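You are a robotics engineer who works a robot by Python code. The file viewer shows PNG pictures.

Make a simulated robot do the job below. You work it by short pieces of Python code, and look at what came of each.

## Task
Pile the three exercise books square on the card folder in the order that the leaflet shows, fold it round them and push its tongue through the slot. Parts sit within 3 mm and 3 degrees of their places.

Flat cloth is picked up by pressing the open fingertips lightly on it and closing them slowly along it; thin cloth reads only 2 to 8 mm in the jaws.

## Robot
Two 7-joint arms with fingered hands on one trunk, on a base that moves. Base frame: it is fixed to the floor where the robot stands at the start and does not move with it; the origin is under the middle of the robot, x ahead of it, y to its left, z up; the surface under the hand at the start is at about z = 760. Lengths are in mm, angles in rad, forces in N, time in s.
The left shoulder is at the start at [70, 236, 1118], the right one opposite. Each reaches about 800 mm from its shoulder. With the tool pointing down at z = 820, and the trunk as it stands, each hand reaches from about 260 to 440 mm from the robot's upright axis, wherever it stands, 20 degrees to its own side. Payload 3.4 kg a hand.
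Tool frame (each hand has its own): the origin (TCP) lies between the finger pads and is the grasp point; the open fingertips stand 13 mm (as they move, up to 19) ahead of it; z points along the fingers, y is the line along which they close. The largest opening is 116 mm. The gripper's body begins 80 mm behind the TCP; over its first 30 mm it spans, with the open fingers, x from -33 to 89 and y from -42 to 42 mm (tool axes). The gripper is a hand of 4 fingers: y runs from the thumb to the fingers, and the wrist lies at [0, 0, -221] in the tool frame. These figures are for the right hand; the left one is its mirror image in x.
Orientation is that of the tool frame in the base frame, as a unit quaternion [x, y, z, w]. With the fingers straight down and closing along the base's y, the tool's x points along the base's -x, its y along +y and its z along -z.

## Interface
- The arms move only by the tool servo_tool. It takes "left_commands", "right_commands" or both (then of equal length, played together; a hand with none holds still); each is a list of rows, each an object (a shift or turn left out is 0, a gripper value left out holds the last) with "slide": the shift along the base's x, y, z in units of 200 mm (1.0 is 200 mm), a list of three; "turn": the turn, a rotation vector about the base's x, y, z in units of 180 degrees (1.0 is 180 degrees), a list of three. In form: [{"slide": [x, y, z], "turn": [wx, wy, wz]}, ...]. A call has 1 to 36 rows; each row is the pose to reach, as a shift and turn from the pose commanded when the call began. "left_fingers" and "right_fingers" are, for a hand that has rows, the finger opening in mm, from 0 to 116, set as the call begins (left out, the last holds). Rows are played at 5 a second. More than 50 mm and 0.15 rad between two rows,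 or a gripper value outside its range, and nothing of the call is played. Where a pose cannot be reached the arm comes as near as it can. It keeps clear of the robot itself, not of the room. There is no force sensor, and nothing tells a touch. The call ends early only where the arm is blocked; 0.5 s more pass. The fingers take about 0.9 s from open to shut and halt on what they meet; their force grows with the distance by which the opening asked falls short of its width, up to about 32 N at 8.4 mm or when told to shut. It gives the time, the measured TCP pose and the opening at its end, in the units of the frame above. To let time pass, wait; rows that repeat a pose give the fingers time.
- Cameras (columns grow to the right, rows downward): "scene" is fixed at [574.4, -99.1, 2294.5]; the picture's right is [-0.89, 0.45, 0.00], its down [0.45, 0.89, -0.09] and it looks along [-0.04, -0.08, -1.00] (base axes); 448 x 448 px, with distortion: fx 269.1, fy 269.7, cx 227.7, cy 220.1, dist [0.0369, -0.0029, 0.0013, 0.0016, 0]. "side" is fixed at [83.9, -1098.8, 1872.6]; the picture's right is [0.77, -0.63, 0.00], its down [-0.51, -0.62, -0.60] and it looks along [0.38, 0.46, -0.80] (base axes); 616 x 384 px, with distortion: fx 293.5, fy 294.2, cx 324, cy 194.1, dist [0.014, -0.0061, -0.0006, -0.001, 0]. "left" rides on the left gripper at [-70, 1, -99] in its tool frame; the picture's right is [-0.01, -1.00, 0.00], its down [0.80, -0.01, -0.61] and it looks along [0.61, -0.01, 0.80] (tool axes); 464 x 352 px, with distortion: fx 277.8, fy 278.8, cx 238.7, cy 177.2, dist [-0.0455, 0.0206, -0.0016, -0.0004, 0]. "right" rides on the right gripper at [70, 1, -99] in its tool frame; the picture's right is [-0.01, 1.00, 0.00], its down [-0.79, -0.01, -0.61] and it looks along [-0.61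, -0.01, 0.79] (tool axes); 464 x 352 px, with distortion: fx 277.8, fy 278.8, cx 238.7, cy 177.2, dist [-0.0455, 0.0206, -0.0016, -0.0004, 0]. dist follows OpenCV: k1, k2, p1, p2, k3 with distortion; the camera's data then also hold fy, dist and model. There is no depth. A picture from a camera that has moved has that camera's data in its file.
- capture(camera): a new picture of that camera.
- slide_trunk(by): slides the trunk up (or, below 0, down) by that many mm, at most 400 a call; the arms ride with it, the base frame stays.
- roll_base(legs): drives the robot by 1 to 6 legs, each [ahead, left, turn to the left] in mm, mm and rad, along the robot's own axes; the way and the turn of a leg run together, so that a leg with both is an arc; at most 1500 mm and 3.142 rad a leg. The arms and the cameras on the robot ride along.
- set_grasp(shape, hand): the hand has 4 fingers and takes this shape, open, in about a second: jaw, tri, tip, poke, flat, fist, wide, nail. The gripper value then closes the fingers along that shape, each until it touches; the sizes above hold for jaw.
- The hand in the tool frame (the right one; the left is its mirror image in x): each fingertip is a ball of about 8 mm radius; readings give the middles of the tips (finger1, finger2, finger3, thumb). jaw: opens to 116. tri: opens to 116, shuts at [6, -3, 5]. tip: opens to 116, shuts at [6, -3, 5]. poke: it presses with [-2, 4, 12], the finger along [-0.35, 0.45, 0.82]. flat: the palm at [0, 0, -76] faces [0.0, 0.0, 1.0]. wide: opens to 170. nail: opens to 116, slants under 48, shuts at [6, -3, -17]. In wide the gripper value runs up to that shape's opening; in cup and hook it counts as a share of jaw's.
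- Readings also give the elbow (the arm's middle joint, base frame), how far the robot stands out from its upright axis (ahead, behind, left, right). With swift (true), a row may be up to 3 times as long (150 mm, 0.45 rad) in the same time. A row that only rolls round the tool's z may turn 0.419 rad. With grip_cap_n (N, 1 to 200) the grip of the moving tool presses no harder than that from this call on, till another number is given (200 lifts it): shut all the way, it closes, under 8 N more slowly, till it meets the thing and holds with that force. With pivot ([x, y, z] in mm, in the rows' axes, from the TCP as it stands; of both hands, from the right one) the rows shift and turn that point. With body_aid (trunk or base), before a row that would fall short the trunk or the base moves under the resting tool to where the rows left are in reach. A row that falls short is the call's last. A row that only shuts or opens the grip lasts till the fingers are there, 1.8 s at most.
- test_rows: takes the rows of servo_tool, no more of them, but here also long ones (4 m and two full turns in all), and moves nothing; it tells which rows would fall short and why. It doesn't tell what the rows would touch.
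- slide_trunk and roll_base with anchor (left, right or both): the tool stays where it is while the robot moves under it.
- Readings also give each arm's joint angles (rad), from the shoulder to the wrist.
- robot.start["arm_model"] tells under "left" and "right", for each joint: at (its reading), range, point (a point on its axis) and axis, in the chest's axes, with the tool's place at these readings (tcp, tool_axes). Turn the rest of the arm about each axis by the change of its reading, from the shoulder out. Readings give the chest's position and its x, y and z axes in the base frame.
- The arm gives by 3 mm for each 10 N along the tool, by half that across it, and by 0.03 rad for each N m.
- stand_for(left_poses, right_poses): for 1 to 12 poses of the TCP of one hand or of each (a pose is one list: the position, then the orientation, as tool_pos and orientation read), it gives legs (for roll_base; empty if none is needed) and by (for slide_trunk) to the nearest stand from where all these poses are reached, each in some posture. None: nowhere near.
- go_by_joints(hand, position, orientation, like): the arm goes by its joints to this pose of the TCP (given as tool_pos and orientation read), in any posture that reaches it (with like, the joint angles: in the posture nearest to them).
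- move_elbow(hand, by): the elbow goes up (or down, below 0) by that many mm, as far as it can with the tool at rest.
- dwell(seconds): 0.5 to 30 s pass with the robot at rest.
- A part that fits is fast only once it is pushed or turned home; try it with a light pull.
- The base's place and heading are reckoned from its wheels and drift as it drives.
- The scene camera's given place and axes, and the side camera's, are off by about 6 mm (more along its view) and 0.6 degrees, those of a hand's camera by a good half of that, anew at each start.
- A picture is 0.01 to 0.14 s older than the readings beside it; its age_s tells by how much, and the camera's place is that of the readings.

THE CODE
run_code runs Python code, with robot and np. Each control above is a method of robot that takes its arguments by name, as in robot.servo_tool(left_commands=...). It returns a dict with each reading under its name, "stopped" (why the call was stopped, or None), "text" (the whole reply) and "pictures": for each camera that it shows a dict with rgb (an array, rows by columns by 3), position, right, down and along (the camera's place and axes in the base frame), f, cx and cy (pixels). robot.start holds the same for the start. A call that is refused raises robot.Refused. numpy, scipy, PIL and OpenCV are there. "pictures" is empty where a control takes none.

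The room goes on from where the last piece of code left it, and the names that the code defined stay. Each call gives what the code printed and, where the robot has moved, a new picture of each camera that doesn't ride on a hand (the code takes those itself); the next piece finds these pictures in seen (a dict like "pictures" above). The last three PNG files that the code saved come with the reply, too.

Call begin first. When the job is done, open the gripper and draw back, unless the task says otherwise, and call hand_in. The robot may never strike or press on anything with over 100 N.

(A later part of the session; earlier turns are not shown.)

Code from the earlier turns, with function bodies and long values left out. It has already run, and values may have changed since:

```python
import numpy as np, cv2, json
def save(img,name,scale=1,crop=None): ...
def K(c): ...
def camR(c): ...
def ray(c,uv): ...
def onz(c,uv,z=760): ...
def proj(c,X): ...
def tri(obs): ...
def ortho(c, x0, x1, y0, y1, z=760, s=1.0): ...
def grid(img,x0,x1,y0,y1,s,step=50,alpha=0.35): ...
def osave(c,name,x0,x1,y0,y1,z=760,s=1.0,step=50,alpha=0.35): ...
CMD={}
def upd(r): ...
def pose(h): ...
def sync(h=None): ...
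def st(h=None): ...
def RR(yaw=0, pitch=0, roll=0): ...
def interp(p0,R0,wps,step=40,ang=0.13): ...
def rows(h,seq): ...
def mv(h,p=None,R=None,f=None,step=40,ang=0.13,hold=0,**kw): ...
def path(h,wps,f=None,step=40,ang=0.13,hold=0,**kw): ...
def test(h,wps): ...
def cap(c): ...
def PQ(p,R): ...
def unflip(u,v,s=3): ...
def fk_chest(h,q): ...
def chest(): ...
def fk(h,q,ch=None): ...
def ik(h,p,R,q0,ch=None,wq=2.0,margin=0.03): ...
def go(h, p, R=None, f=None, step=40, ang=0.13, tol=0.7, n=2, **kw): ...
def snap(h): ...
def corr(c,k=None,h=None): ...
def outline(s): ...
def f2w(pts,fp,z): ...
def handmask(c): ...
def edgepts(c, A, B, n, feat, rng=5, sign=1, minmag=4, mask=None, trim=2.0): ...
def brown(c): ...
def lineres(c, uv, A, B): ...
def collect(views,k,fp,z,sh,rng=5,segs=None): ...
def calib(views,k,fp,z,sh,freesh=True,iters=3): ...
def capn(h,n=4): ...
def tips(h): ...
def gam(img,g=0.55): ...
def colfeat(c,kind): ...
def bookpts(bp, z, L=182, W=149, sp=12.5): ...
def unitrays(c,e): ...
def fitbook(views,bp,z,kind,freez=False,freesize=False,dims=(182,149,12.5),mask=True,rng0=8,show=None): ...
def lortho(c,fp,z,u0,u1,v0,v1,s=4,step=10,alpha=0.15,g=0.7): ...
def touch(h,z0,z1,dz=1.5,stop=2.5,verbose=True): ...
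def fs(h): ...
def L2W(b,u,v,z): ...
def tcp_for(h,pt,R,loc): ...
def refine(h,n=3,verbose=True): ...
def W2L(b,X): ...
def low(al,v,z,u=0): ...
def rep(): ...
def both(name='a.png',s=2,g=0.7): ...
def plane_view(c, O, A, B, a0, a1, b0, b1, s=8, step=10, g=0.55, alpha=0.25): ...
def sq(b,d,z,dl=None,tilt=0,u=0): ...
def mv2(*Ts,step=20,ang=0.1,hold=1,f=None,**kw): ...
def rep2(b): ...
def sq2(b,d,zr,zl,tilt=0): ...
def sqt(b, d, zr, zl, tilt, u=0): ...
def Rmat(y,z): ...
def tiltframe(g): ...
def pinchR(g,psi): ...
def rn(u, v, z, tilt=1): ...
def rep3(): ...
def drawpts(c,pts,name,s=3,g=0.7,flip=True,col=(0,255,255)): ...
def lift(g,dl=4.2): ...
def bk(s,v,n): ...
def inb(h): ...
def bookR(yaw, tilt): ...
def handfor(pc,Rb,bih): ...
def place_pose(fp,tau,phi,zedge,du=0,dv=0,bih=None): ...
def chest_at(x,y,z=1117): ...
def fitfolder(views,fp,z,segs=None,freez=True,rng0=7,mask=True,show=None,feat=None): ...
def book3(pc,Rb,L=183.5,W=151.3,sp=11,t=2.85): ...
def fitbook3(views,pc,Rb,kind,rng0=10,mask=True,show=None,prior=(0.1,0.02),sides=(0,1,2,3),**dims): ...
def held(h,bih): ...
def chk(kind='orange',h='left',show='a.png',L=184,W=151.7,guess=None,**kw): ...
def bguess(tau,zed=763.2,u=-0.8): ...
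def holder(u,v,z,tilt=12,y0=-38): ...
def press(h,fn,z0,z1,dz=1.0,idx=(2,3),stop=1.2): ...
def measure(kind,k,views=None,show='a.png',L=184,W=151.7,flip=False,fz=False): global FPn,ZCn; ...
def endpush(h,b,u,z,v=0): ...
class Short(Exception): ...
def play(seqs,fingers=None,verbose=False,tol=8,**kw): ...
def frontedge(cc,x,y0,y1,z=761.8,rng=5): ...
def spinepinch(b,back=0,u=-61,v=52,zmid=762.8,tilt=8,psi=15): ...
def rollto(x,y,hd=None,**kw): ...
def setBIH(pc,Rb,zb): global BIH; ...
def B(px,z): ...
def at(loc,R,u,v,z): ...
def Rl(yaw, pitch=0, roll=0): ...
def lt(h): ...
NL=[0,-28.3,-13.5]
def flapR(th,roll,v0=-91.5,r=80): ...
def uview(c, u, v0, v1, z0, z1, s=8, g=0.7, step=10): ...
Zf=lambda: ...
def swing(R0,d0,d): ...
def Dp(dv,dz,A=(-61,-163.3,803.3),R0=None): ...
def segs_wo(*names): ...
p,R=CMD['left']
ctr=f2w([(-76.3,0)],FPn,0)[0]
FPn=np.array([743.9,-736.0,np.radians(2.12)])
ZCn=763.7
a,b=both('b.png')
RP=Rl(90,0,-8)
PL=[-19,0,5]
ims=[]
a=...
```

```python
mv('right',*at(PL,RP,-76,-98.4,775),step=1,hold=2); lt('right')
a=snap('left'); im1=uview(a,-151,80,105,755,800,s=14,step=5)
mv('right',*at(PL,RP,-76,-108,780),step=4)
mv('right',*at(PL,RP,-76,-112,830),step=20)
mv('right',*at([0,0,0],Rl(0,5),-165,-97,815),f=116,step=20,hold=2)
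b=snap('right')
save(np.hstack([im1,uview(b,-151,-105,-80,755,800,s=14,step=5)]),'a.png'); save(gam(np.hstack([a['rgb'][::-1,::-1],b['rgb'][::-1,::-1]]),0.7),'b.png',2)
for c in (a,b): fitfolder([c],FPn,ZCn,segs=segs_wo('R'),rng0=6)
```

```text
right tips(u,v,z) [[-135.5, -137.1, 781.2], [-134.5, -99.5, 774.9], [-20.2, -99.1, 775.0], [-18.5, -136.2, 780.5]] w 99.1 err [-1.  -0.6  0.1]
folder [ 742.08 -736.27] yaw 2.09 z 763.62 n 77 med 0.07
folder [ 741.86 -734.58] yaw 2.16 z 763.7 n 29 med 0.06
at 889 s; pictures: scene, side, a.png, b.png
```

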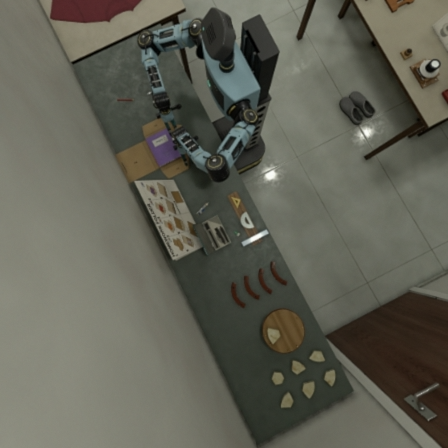

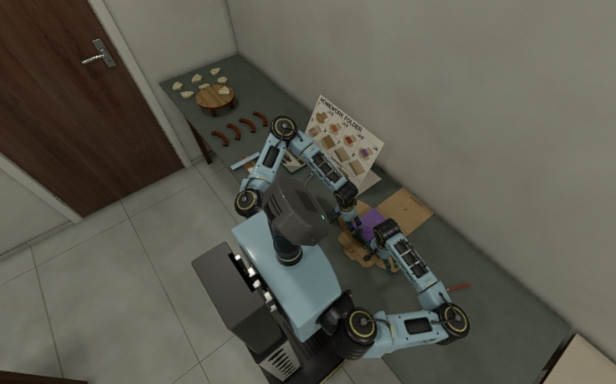

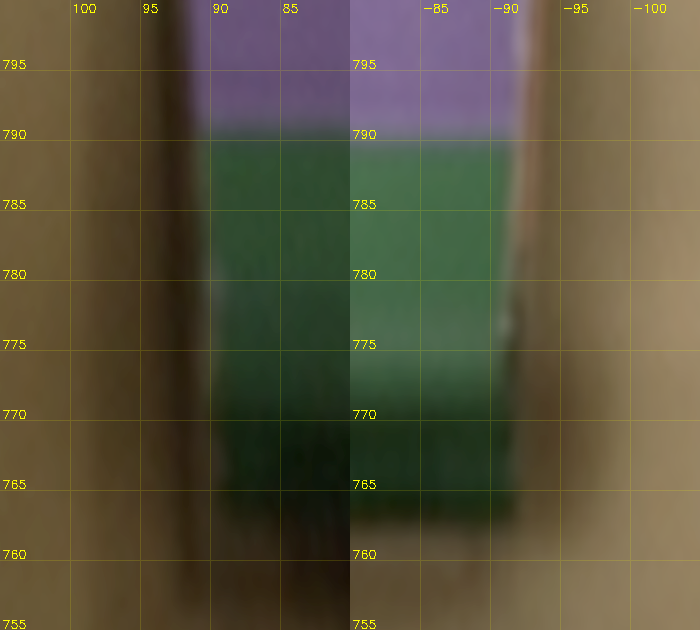

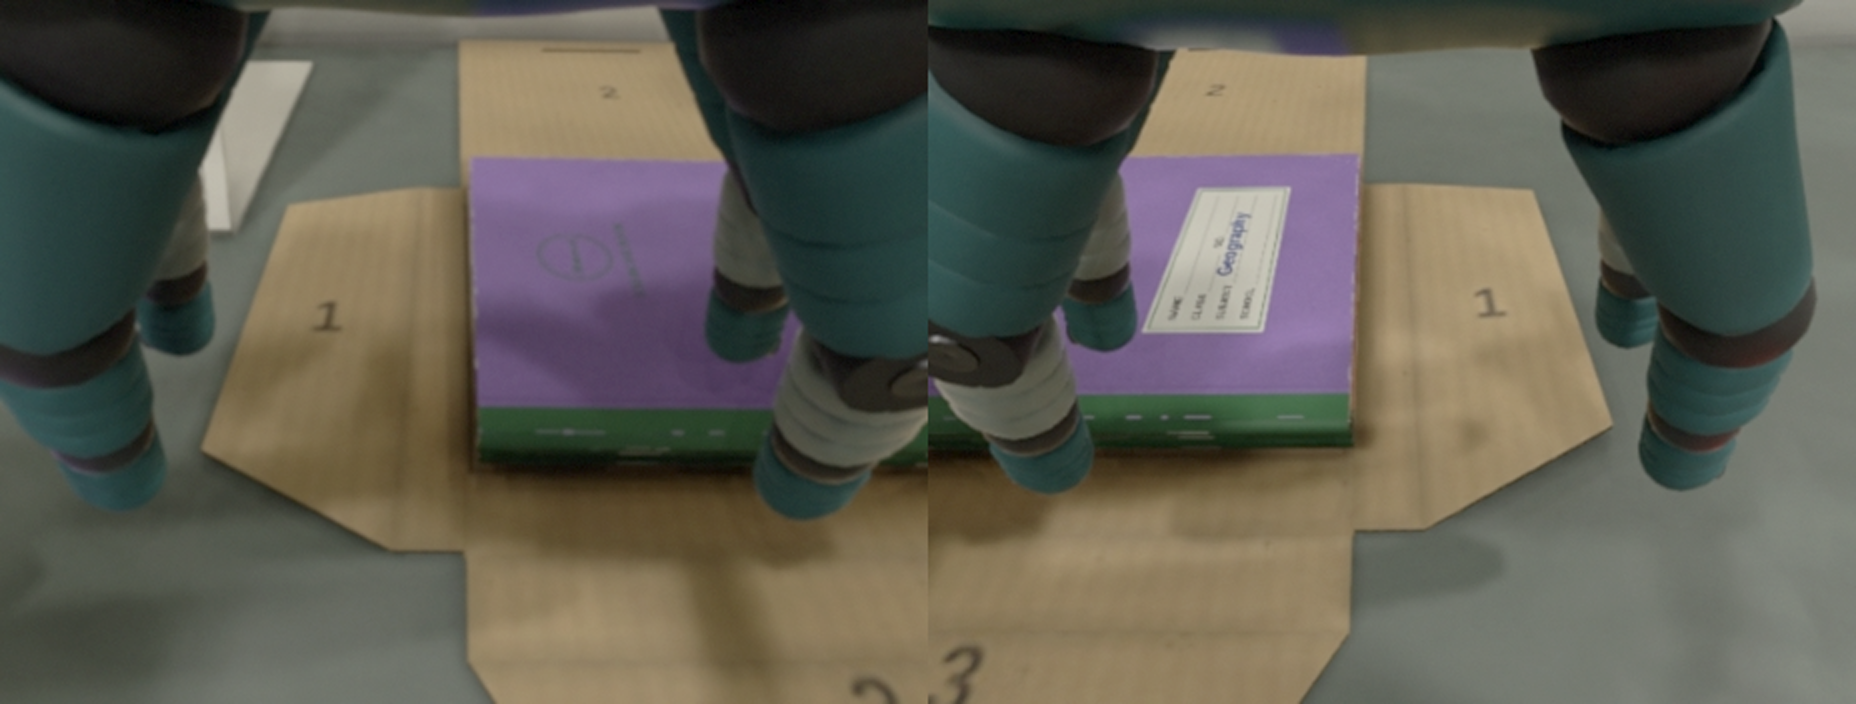

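```python
FPn=np.array([742.3,-735.5,np.radians(2.12)]); fy=np.degrees(FPn[2])
mv('left',*at([0,0,5],Rl(170,0),-120,120,850),step=20)
RLc=Rl(90,0,0)
test('left',[at([0,0,5],RLc,-84,140,840),at([0,0,5],RLc,-84,140,765)])
mv('left',*at([0,0,5],RLc,-84,140,840),f=90,step=25,hold=2)
mv('left',*at([0,0,5],RLc,-84,140,780),step=12,hold=1); refine('left')
for z in (772,769,767,765):
    mv('left',*at([0,0,5],RLc,-84,140,z),step=3,hold=2); lt('left')
RN=Rl(0,0,15)
mv('right',*at(NL,RN,-80,-186,830),f=47,step=25,hold=4)
mv('right',*at(NL,RN,-80,-184,784),step=12,hold=1); refine('right')
mv('right',*at(NL,RN,-80,-184,775),step=3,hold=2); lt('right')
a,b=both('b.png')
save(uview(b,-15.7,-190,-80,750,790),'a.png')
```

```text
every row is in reach
left fingertips at the last pose, as now bent (base frame): [[586.0, -582.0, 767.0], [587.0, -620.0, 767.0], [719.0, -615.0, 768.0], [718.0, -578.0, 766.0]]
offset [-1.11  0.8   1.5 ] sd [0.05 0.   0.28] rot [-0.17  0.32 -0.18]
left tips(u,v,z) [[-137.7, 158.4, 771.6], [-137.2, 121.2, 771.3], [-32.5, 121.3, 772.5], [-32.1, 158.1, 772.4]] w 89.8 err [-0.6  0.  -0.1]
left tips(u,v,z) [[-136.1, 158.5, 769.6], [-135.7, 121.3, 769.3], [-31.0, 121.1, 770.5], [-30.5, 157.9, 770.4]] w 89.8 err [0.9 0.  0.9]
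left tips(u,v,z) [[-136.4, 158.6, 769.3], [-136.1, 121.4, 769.1], [-31.4, 120.9, 770.1], [-30.8, 157.7, 770.0]] w 89.5 err [ 0.6 -0.1  2.6]
left tips(u,v,z) [[-137.1, 158.6, 770.0], [-137.2, 121.0, 769.7], [-31.9, 120.5, 769.4], [-31.3, 157.3, 769.2]] w 89.0 err [ 0.1 -0.5  3.8]
offset [ 0.41 -0.31 -0.28] sd [0.24 0.09 0.  ] rot [ 0.1  -0.05 -0.01]
right tips(u,v,z) [[-99.8, -131.1, 791.8], [-60.8, -129.6, 791.4], [-60.9, -184.7, 777.0], [-99.4, -184.6, 777.1]] w 47.5 err [-0.3 -1.1  1.6]
at 909 s; pictures: scene, side, b.png, a.png
```

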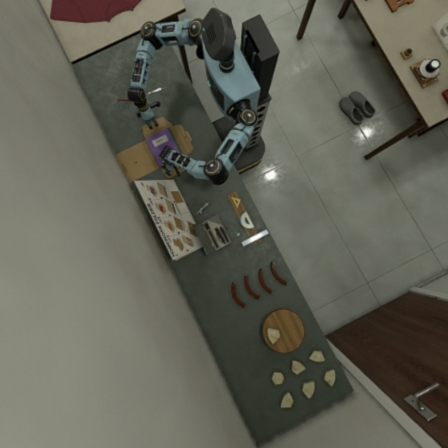

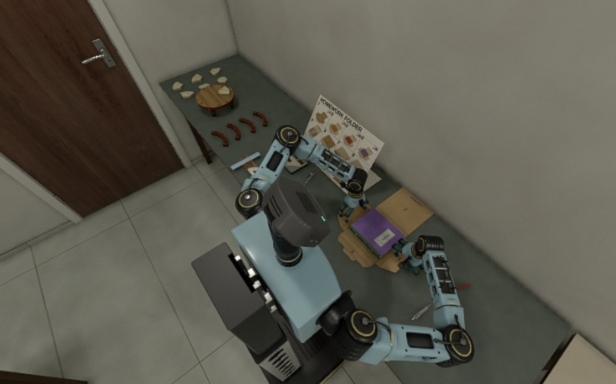

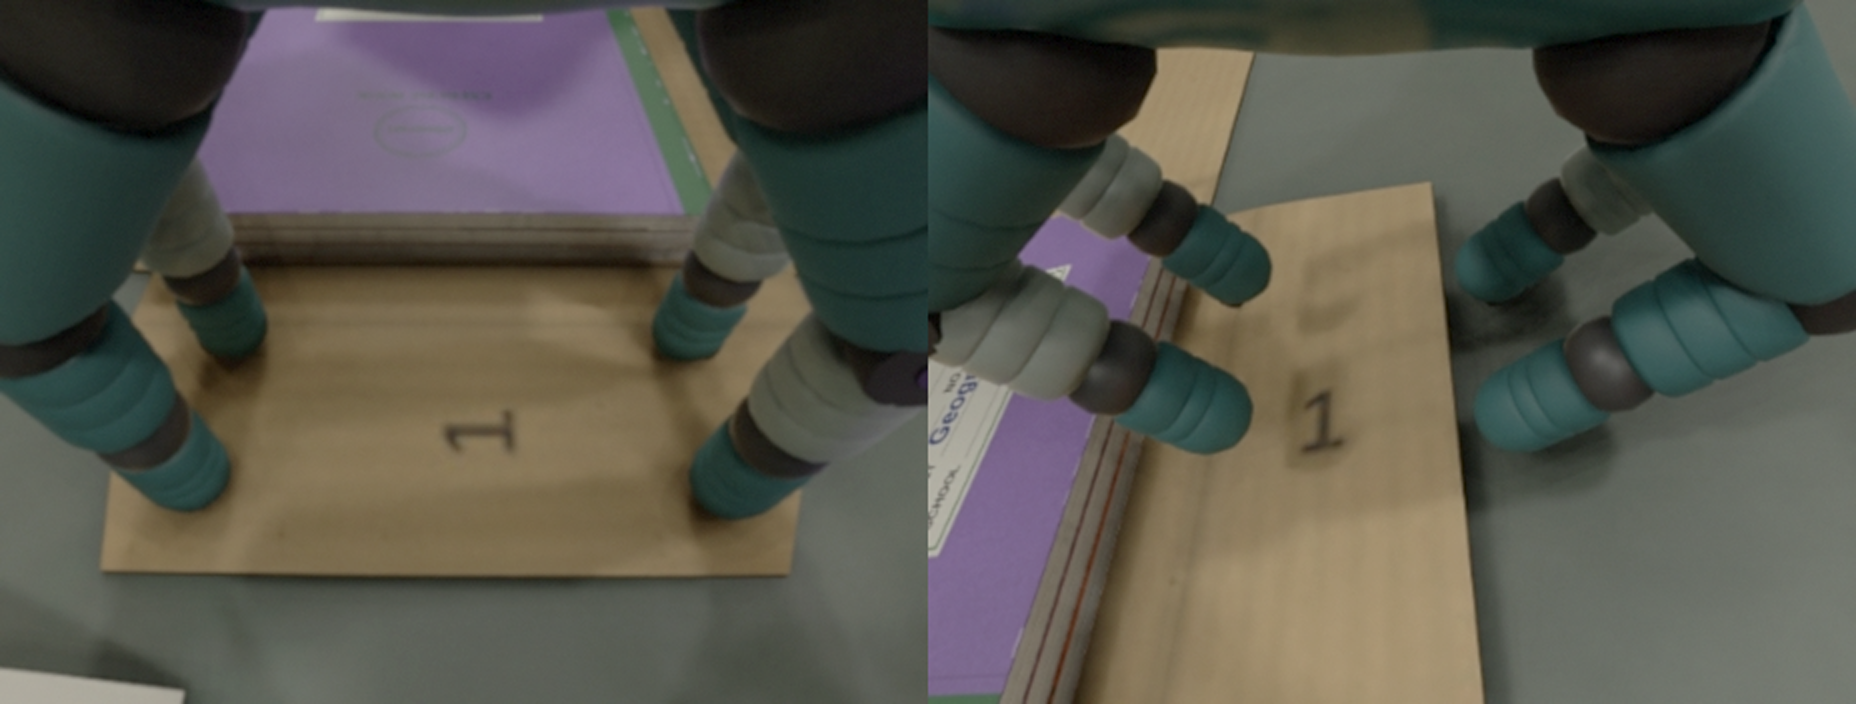

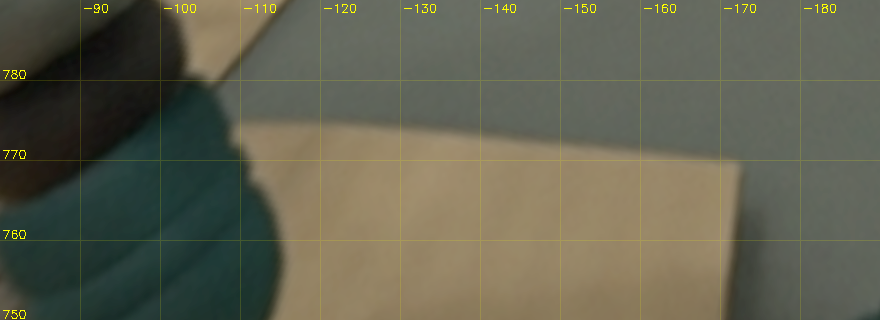

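```python
def flap2(beta,a=4,side=-1,u=-80,roll=None,itf=1.2):
    # hook pose for the edge of a side flap; wall angle a, flap angle beta
    if roll is None: roll=min(15,38-beta)
    A_,B_=np.radians(a),np.radians(beta); r=60-itf
    e=np.array([-93.5-20*np.cos(A_)-r*np.cos(B_),763.3+20*np.sin(A_)+r*np.sin(B_)])
    g=np.radians(15-roll); o=np.array([-1.4,5.6])
    off=np.array([o[0]*np.cos(g)+o[1]*np.sin(g),-o[0]*np.sin(g)+o[1]*np.cos(g)])
    v,z=e+off
    if side<0: return at(NL,Rl(0,0,roll),u,v,z)
    return at(NL,Rl(180,0,-roll),u,-v,z)
print([W2L(FPn,[flap2(be)[0]+flap2(be)[1].apply(NL)]).round(1) for be in (5,15,30,55)])
mv('right',*at(NL,RN,-80,-178,774.3),step=2,hold=1); lt('right')
mv('right',*at(NL,RN,-80,-173.2,774.3),step=1.5,hold=2); lt('right')
wps=[flap2(be,min(4,be*0.25)) for be in np.arange(8,31,2)]
play({'right':wps+[wps[-1]]*2}); lt('right')
a,b=both('b.png')
save(np.vstack([uview(b,0,-190,-80,750,810),uview(b,-15.7,-190,-80,750,810)]),'a.png')
```

```text
[array([[ -80. , -173.4,  775.4]]), array([[ -80. , -171.6,  785.5]]), array([[ -80. , -165.1,  799.8]]), array([[ -80. , -145.4,  818.4]])]
right tips(u,v,z) [[-99.8, -125.0, 791.2], [-60.8, -123.4, 790.7], [-60.7, -178.5, 776.4], [-99.2, -178.6, 776.6]] w 47.5 err [-0.3 -1.   1.7]
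right tips(u,v,z) [[-99.0, -121.2, 788.0], [-60.0, -119.7, 787.5], [-60.9, -176.0, 772.8], [-99.1, -176.0, 773.1]] w 47.8 err [ 0.5 -2.  -1.5]
right tips(u,v,z) [[-98.7, -111.6, 808.4], [-59.7, -110.3, 807.9], [-60.8, -168.0, 800.0], [-98.4, -167.6, 798.8]] w 48.1 err [ 0.7 -2.   0.1]
at 915 s; pictures: scene, side, b.png, a.png
```

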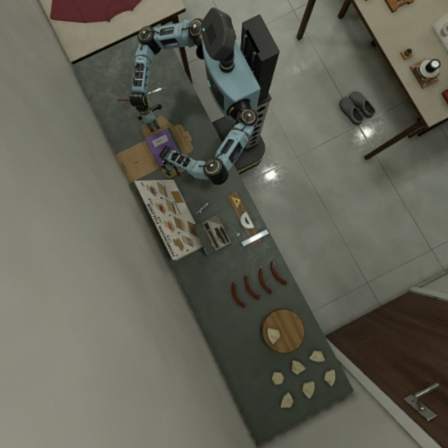

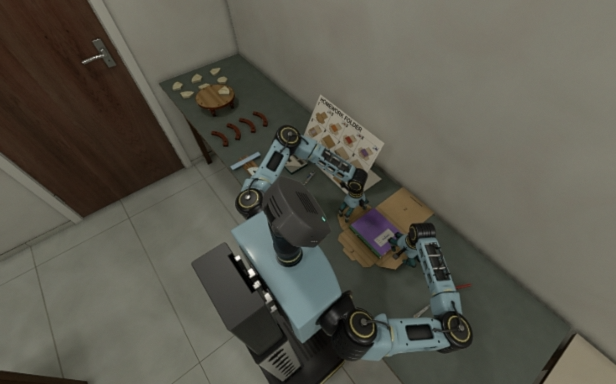

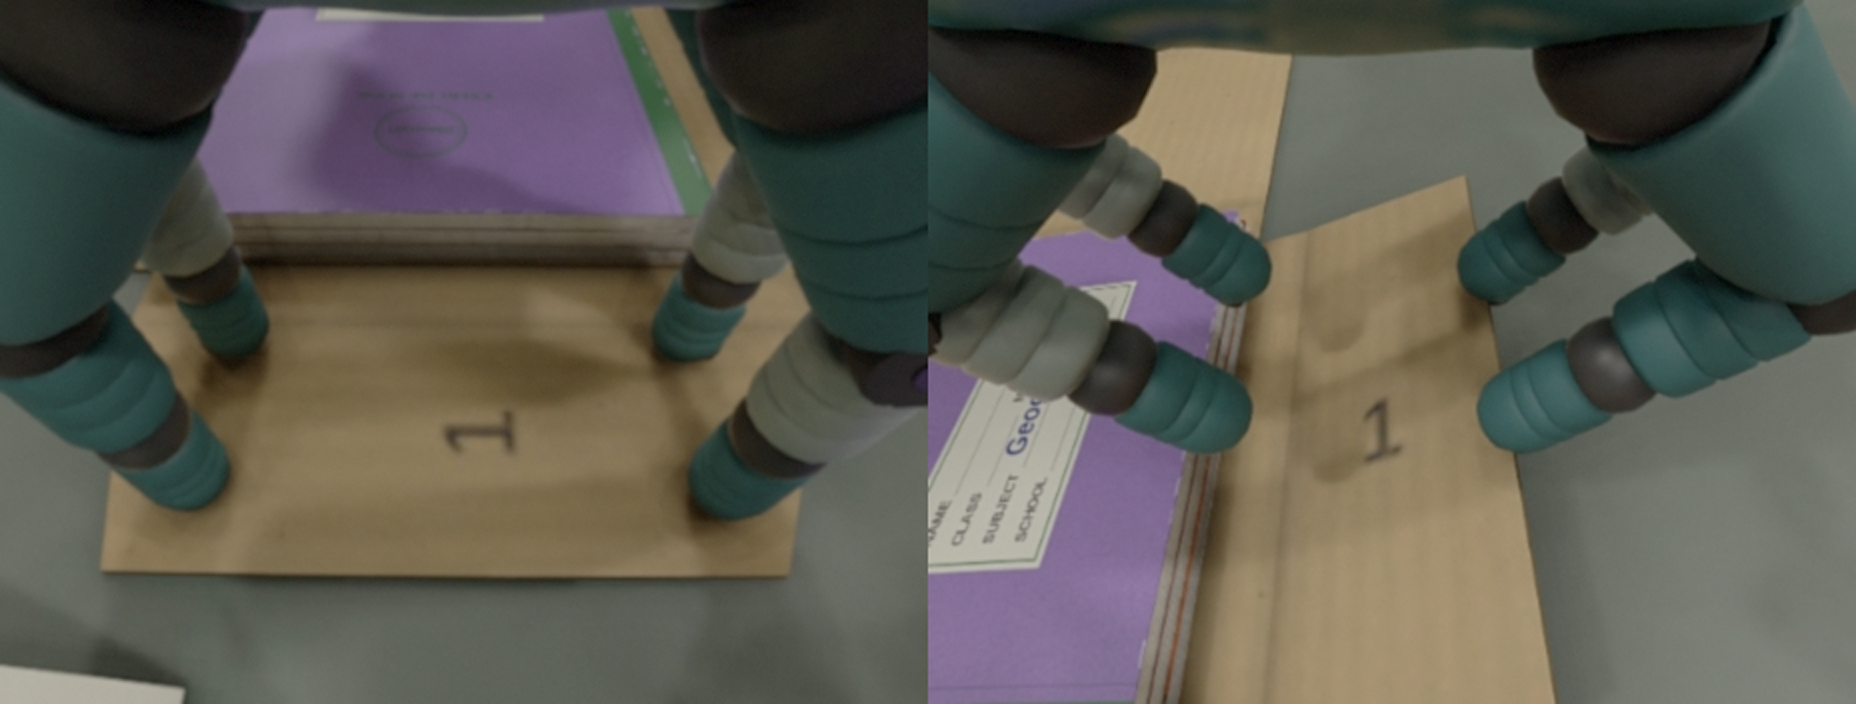

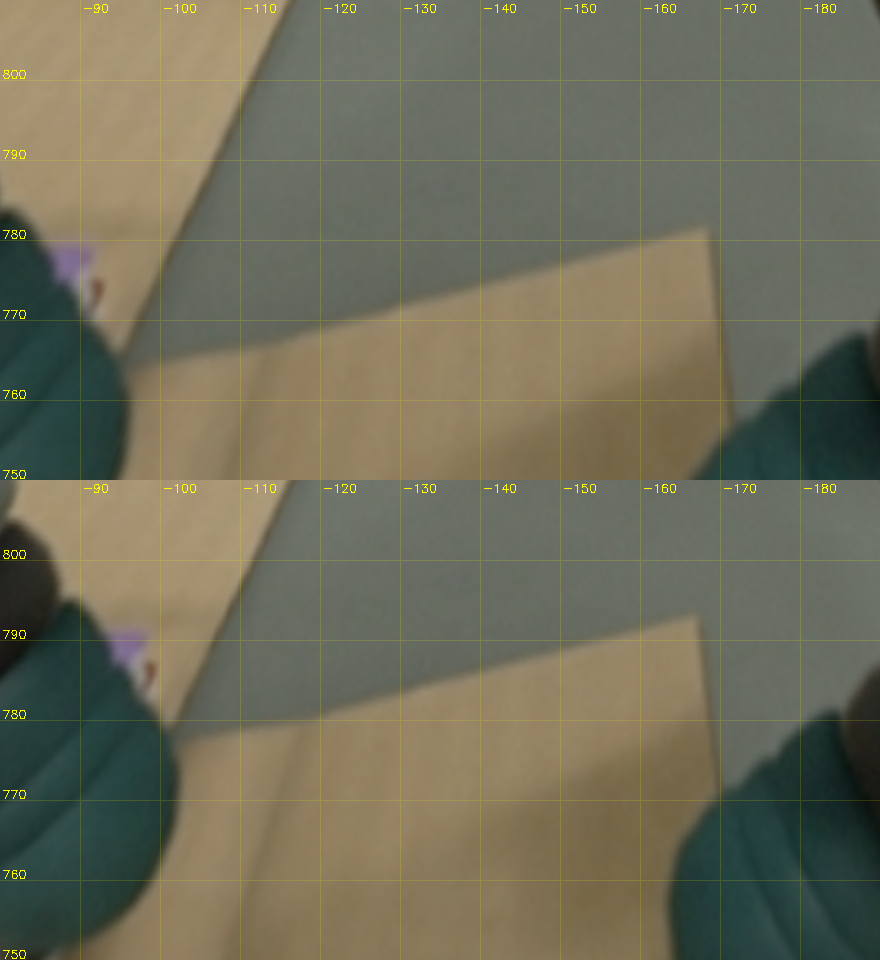

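```python
wps=[flap2(be,4) for be in np.arange(32,61,2)]
play({'right':wps+[wps[-1]]*2}); lt('right')
a,b=both('b.png')
save(np.vstack([uview(b,0,-190,-80,750,830,s=6),uview(b,-15.7,-190,-80,750,830,s=6)]),'a.png')
```

```text
right tips(u,v,z) [[-99.4, -88.3, 800.2], [-60.4, -87.5, 799.0], [-60.5, -140.1, 821.6], [-99.0, -140.2, 821.0]] w 47.6 err [-0.1 -0.  -0.2]
at 918 s; pictures: scene, side, b.png, a.png
```

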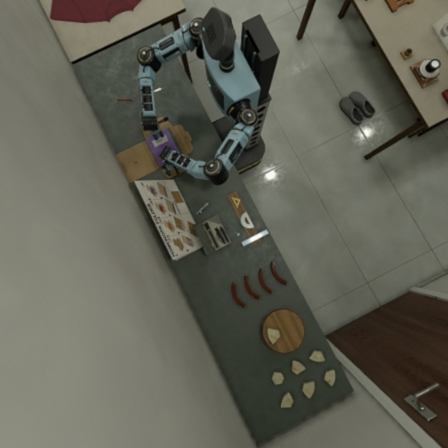

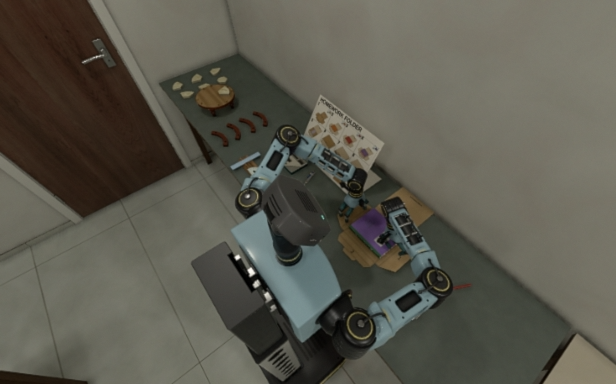

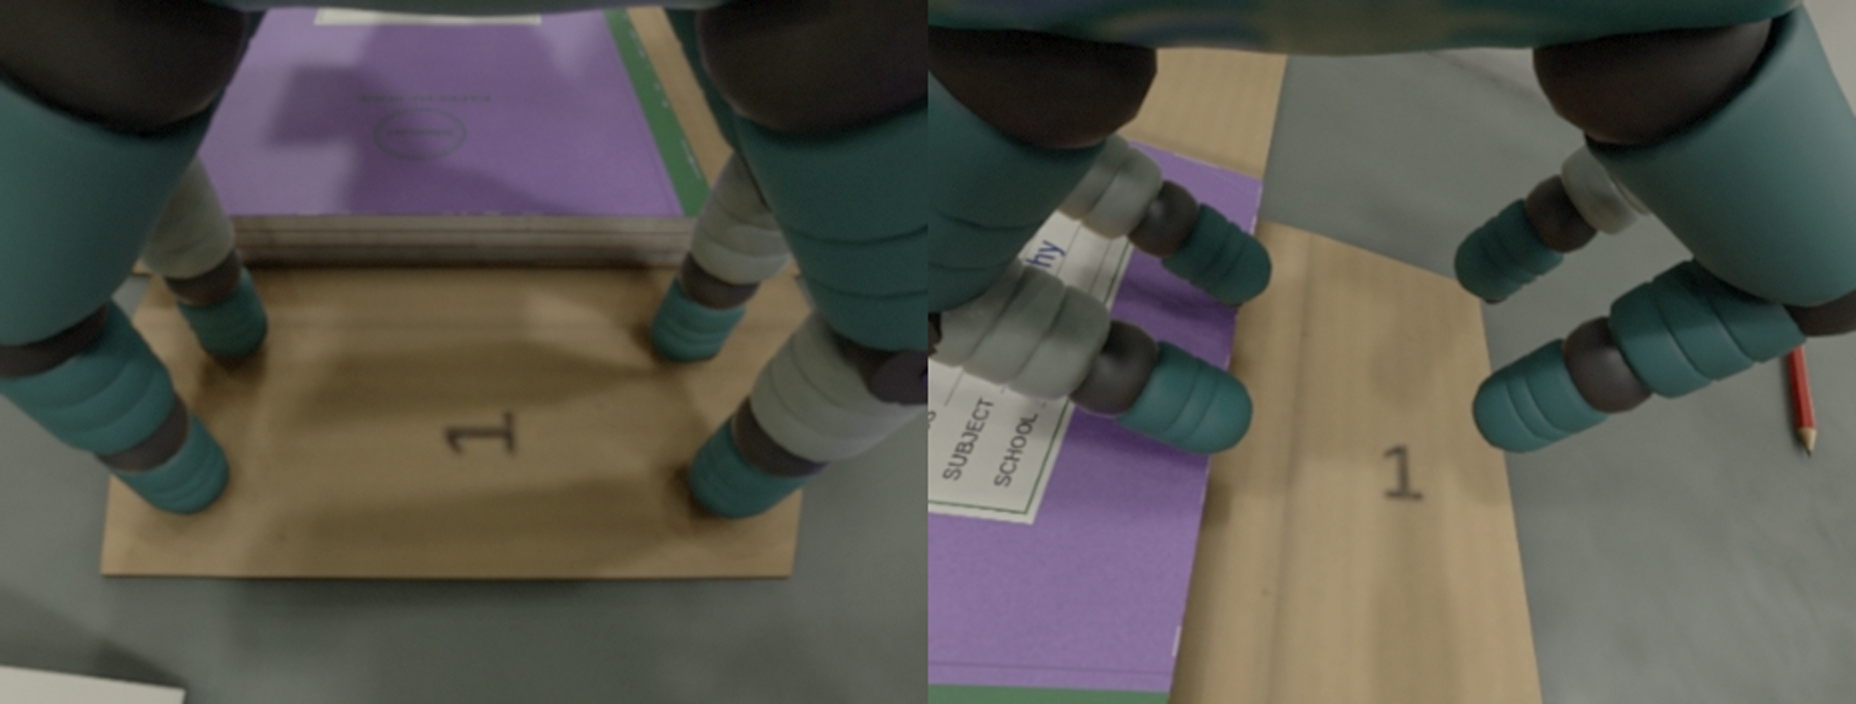

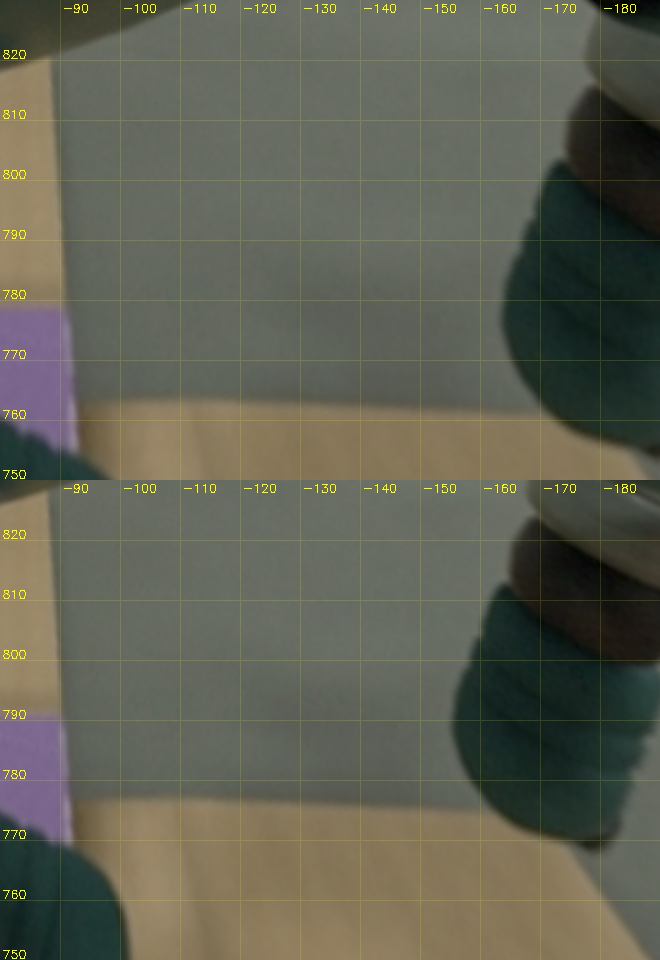

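```python
p,R=CMD['right']; mv('right',p+[0,-10,12],R,step=10)
R25=Rl(0,0,25)
mv('right',*at(NL,R25,-80,-190,815),step=15,ang=0.1)
mv('right',*at(NL,R25,-80,-190,778),step=10,hold=1); refine('right')
for z in (772,769,767.5,766.3):
    mv('right',*at(NL,R25,-80,-188,z),step=3,hold=2); lt('right')
a,b=both('b.png')
save(uview(b,-15.7,-190,-80,750,790),'a.png')
```

```text
offset [ 0.71 -1.8   0.38] sd [0.26 0.08 0.22] rot [-0.04 -0.27  0.17]
right tips(u,v,z) [[-98.2, -134.9, 795.9], [-59.2, -133.3, 795.5], [-59.1, -185.5, 772.3], [-97.6, -185.4, 771.9]] w 47.6 err [ 1.1  2.7 -0.5]
right tips(u,v,z) [[-99.6, -138.3, 793.3], [-60.6, -136.7, 793.0], [-60.6, -188.9, 769.6], [-99.1, -188.7, 769.3]] w 47.6 err [-0.2 -0.7 -0.1]
right tips(u,v,z) [[-98.7, -135.9, 792.4], [-59.7, -134.4, 792.0], [-59.7, -186.6, 768.7], [-98.2, -186.4, 768.4]] w 46.8 err [0.6 1.6 0.5]
right tips(u,v,z) [[-99.1, -135.8, 792.1], [-60.1, -134.2, 791.8], [-60.0, -186.5, 768.7], [-98.5, -186.4, 768.2]] w 46.8 err [0.3 1.7 1.5]
at 931 s; pictures: scene, side, b.png, a.png
```

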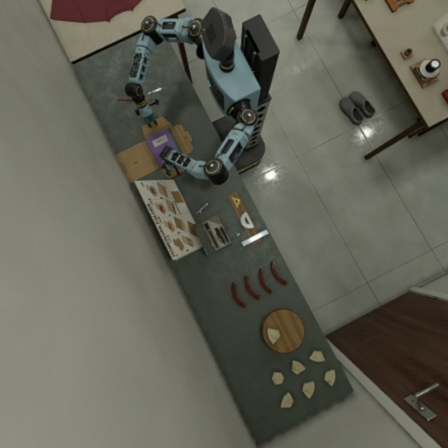

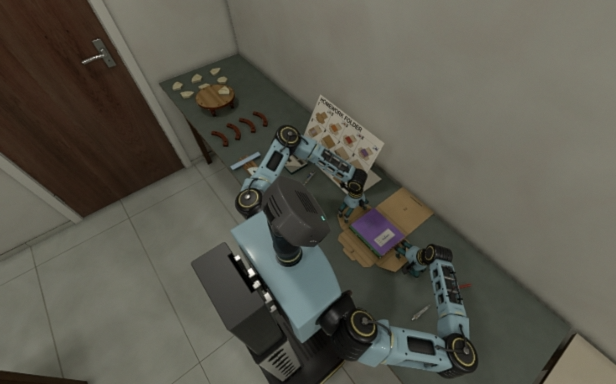

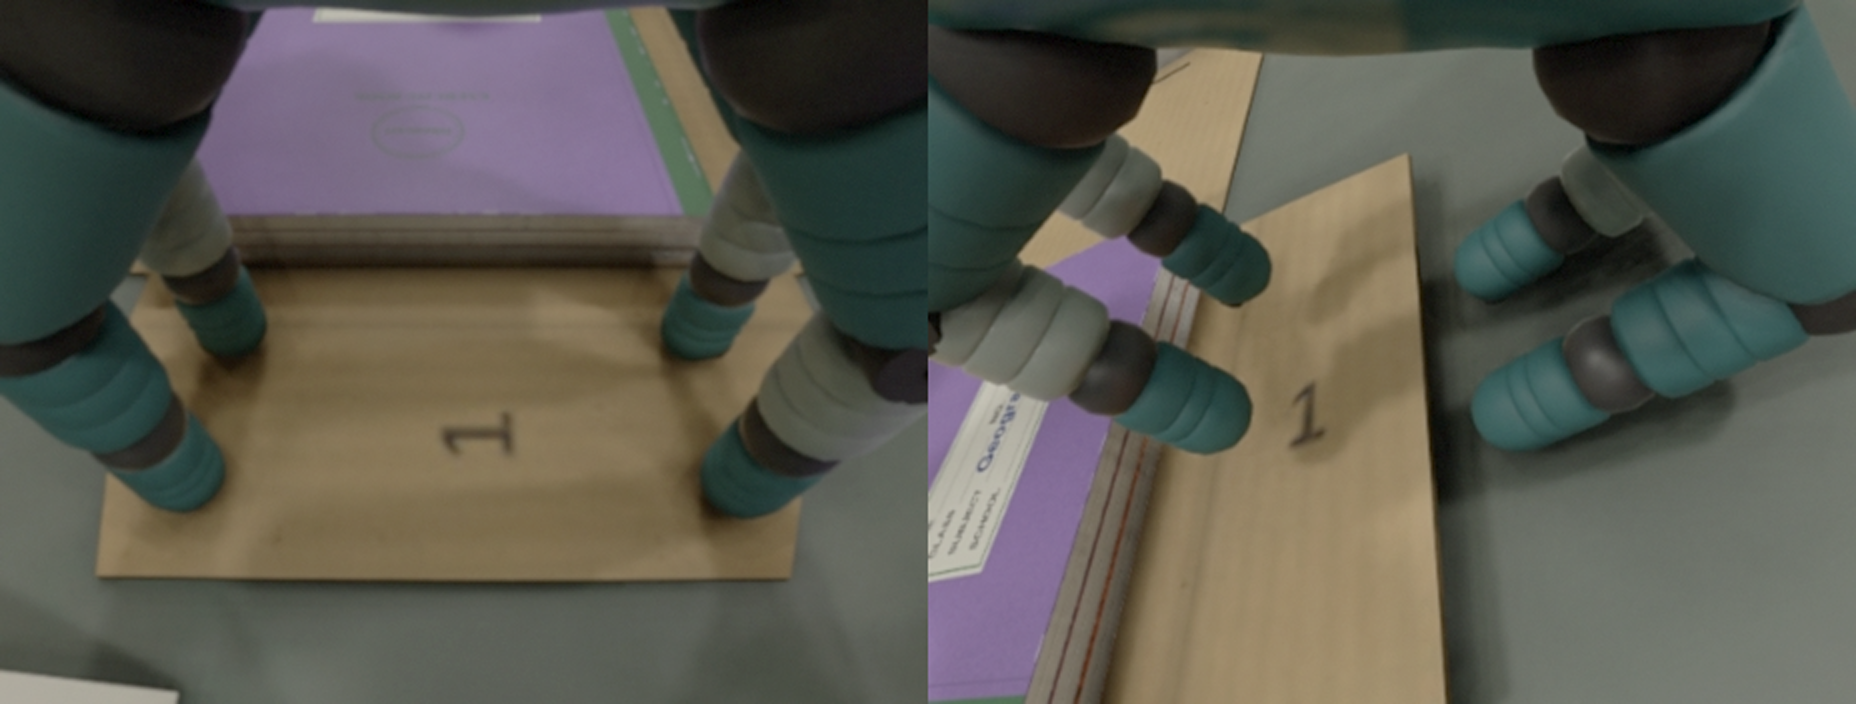

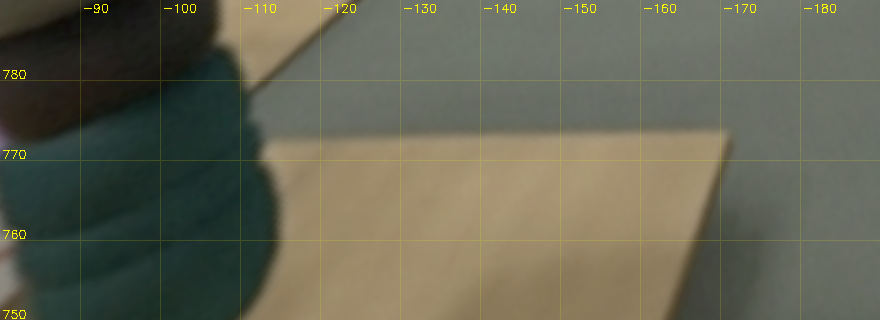

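```python
mv('right',*at(NL,Rl(0,0,16),-80,-185,767.6),step=2,ang=0.05,hold=1); lt('right')
for v,ro in ((-180,16),(-178,20),(-176,24),(-174,27),(-171,27)):
    mv('right',*at(NL,Rl(0,0,ro),-80,v,767.6),step=1.5,ang=0.04,hold=2); print(v,end=' '); lt('right')
    e=pose('right')[0]-CMD['right'][0]
    if e[1]<-4.5: print('blocked'); break
a,b=both('b.png')
save(uview(b,-15.7,-190,-80,750,790),'a.png')
```

```text
right tips(u,v,z) [[-98.7, -130.1, 784.3], [-59.7, -128.7, 783.6], [-59.9, -184.0, 768.9], [-99.2, -184.3, 768.6]] w 47.8 err [0.4 1.1 0.5]
-180 right tips(u,v,z) [[-99.9, -124.2, 784.8], [-60.9, -122.8, 784.2], [-61.1, -178.2, 769.6], [-98.9, -178.5, 769.3]] w 47.2 err [-0.8  1.9  1.1]
-178 right tips(u,v,z) [[-99.8, -124.4, 788.8], [-60.8, -123.0, 788.3], [-61.5, -177.8, 769.2], [-99.2, -177.1, 770.0]] w 47.7 err [-0.6  0.9  1.4]
-176 right tips(u,v,z) [[-100.1, -123.6, 792.0], [-61.1, -122.0, 791.8], [-61.8, -174.1, 769.1], [-99.9, -173.5, 769.3]] w 46.4 err [-0.8  1.4  1. ]
-174 right tips(u,v,z) [[-99.3, -123.0, 793.7], [-60.3, -121.6, 793.5], [-61.0, -172.3, 767.9], [-99.1, -171.7, 768.3]] w 46.1 err [-0.   1.3 -0. ]
-171 right tips(u,v,z) [[-100.2, -119.4, 795.4], [-61.2, -117.9, 795.2], [-62.0, -168.7, 769.6], [-100.1, -168.0, 770.0]] w 46.1 err [-1.   1.9  1.7]
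at 940 s; pictures: scene, side, b.png, a.png
```

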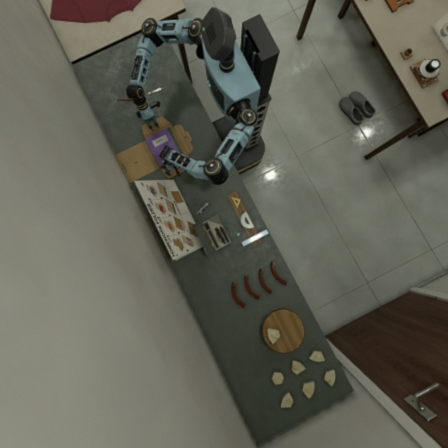

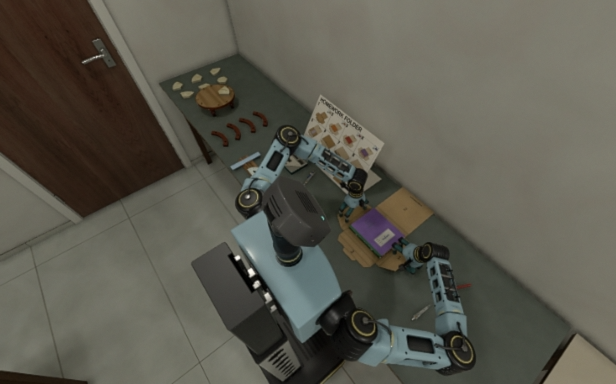

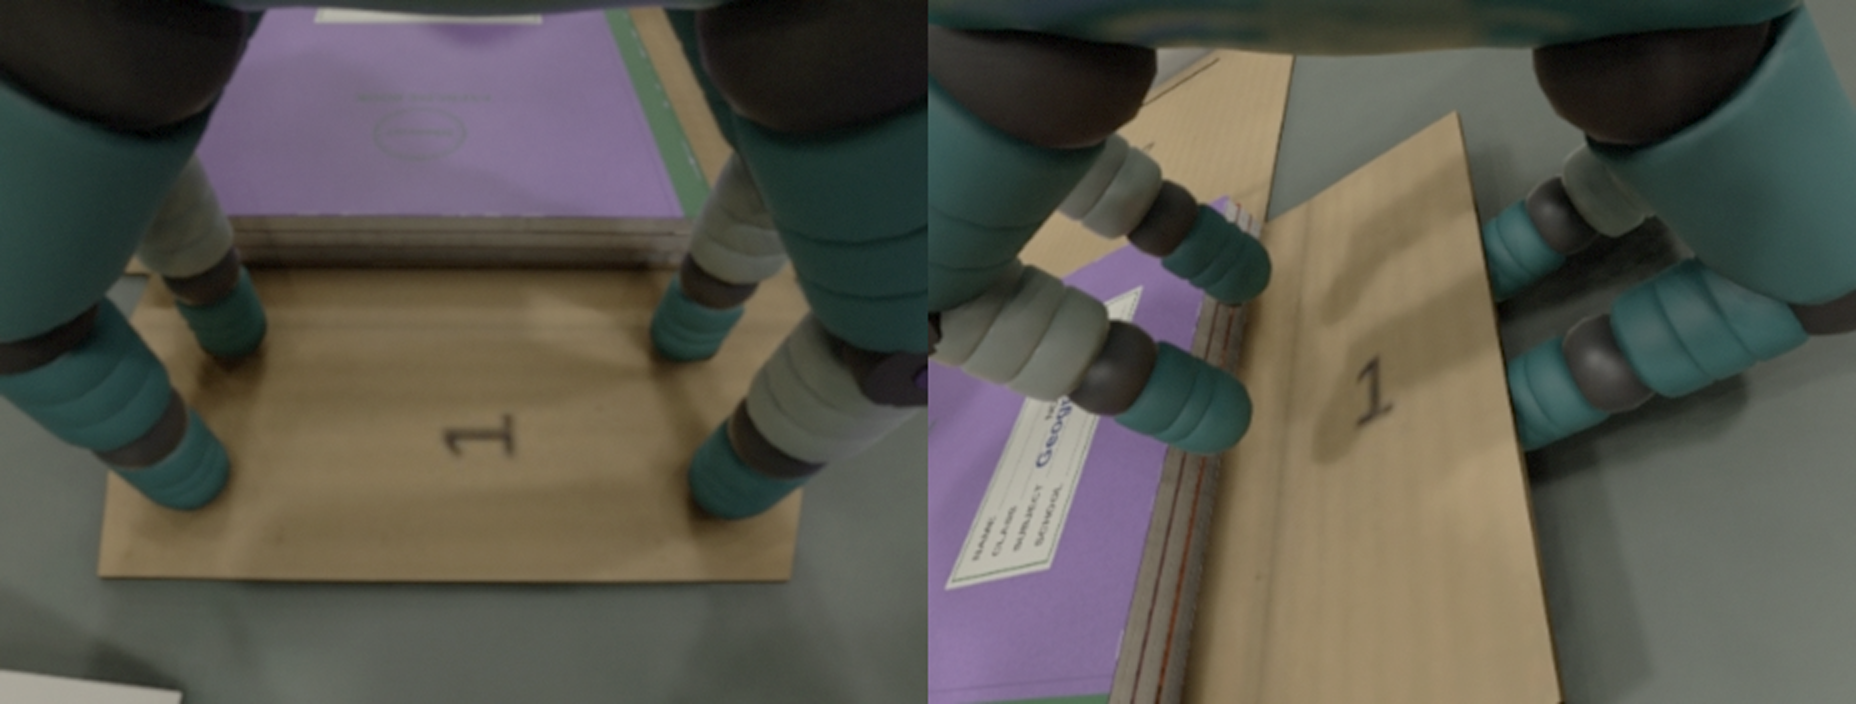

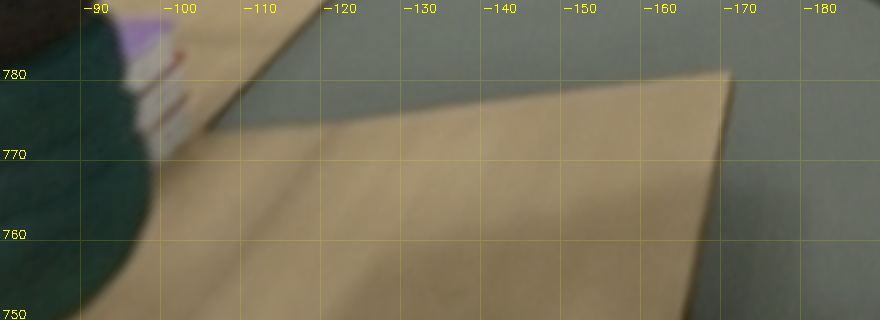

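```python
def sweep(a,b,s=46,roll=15,side=-1,u=-80,off=10):
    A_,B_=np.radians(a),np.radians(a+b)
    v=-93.5-20*np.cos(A_)-s*np.cos(B_)-off*np.sin(B_); z=761.5+20*np.sin(A_)+s*np.sin(B_)-off*np.cos(B_)
    z=max(z,768.3)
    if side<0: return at(NL,Rl(0,0,roll),u,v,z)
    return at(NL,Rl(180,0,-roll),u,-v,z)
ph1=[(6,13,50,27),(10,16,47,26),(15,19,46,25)]+[(a_,21,46,25-(a_-15)*0.14) for a_ in np.arange(20,86,5)]
test('right',[sweep(*x) for x in ph1[::3]]+[sweep(90,b_,45,15) for b_ in (40,65,90)])
path('right',[sweep(*x) for x in ph1],step=4,ang=0.05,hold=2); lt('right')
a,b=both('b.png')
```

```text
every row is in reach
right fingertips at the last pose, as now bent (base frame): [[643.0, -732.0, 807.0], [681.0, -730.0, 807.0], [683.0, -785.0, 792.0], [645.0, -786.0, 792.0]]
right tips(u,v,z) [[-99.4, -36.0, 845.2], [-60.4, -34.6, 844.5], [-61.0, -90.7, 829.3], [-98.1, -90.7, 829.9]] w 47.7 err [-0.2  2.1  1.4]
at 947 s; pictures: scene, side, b.png
```

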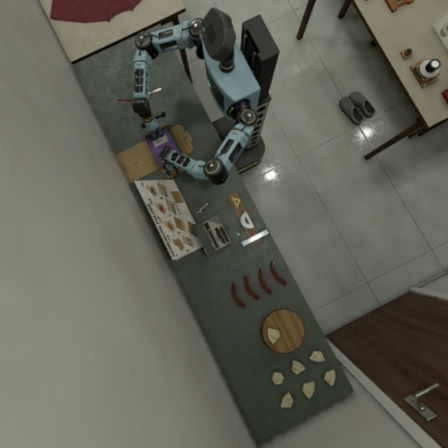

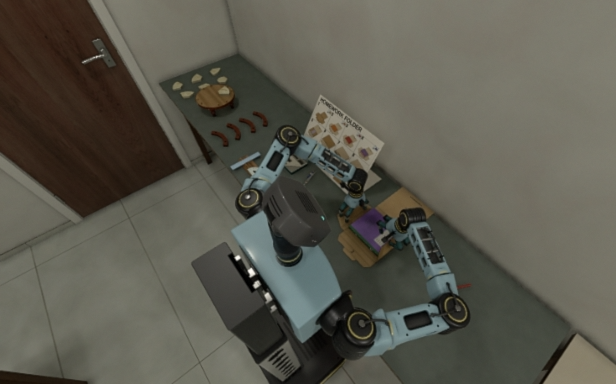

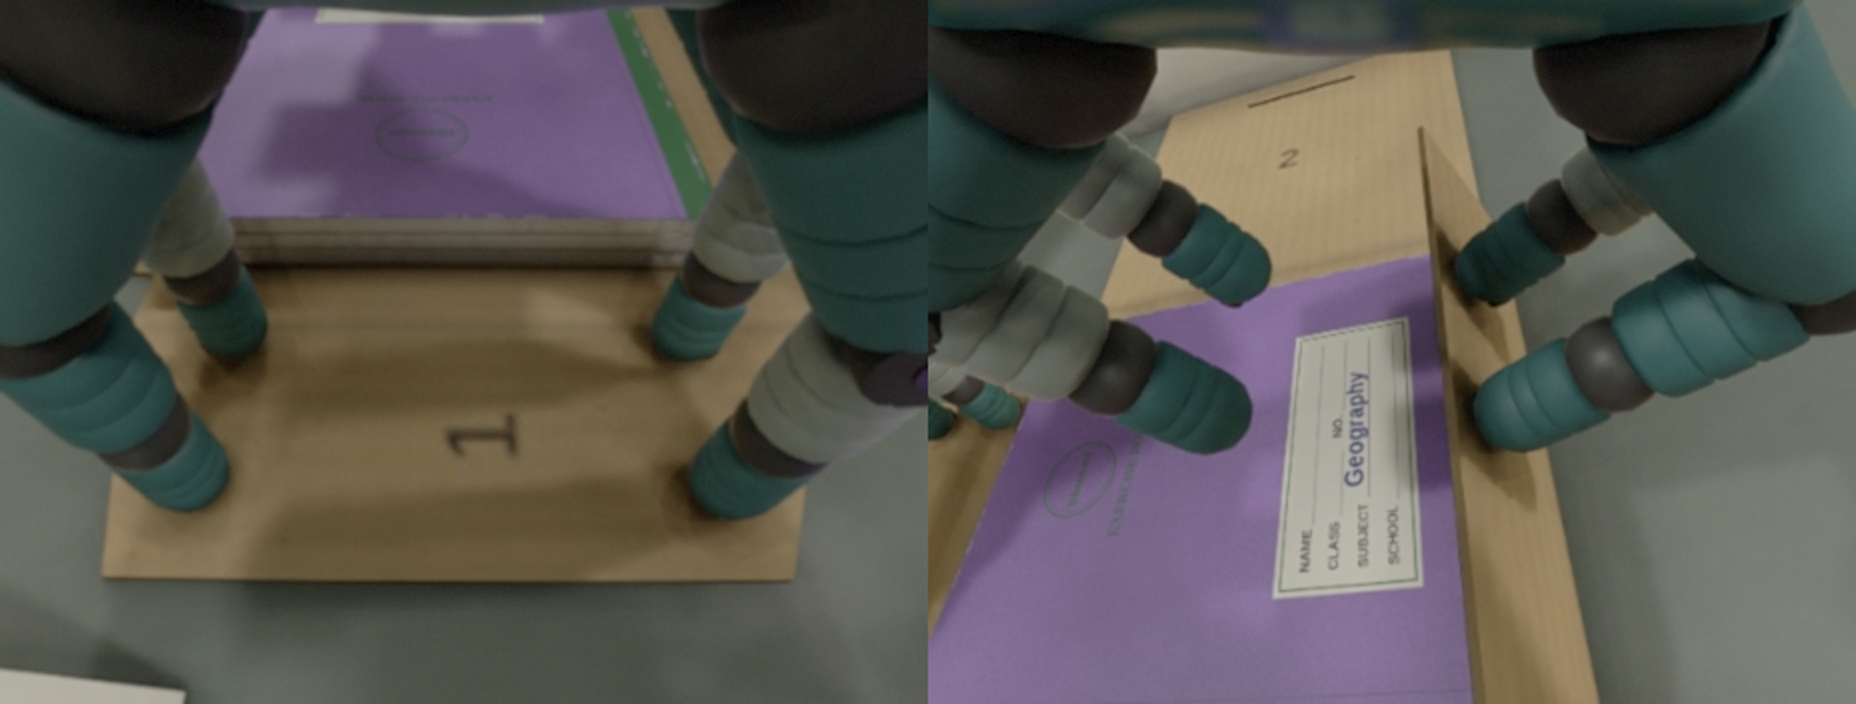

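```python
def vzline(c,px):
    # a line along u seen through pixel px (flipped, 2x) -> origin and direction in the (v,z) plane
    cc=corr(c); u_,v_=463-(px[0]-0.5)/2,351-(px[1]-0.5)/2
    d=unitrays(cc,np.array([[u_,v_]]))[0]; o=np.array(cc['position'])
    o2=W2L(FPn,[o])[0]; p2=W2L(FPn,[o+100*d])[0]
    return o2[1:],(p2-o2)[1:]/np.linalg.norm((p2-o2)[1:])
def circ(o,d,c0,r):
    b_=d@(o-c0); q=b_*b_-((o-c0)@(o-c0)-r*r)
    return [(o+t*d) for t in (-b_-np.sqrt(max(q,0)),-b_+np.sqrt(max(q,0)))]
for px in [(1560-928,500),(1597-928,690)]:
    o,d=vzline(b,px); print([ (p_.round(1),np.degrees(np.arctan2(p_[1]-762.5,-(p_[0]+93.5))).round()) for p_ in circ(o,d,np.array([-93.5,762.5]),20.5)])
save(np.hstack([uview(b,-15.7,-120,-50,750,850,s=6),uview(b,0,-120,-50,750,850,s=6)]),'a.png')
```

```text
[(array([-98.2, 782.4]), np.float64(77.0)), (array([-100.6,  743.3]), np.float64(-70.0))]
[(array([-97.9, 782.5]), np.float64(78.0)), (array([-100.2,  743.1]), np.float64(-71.0))]
at 947 s; pictures: a.png
```

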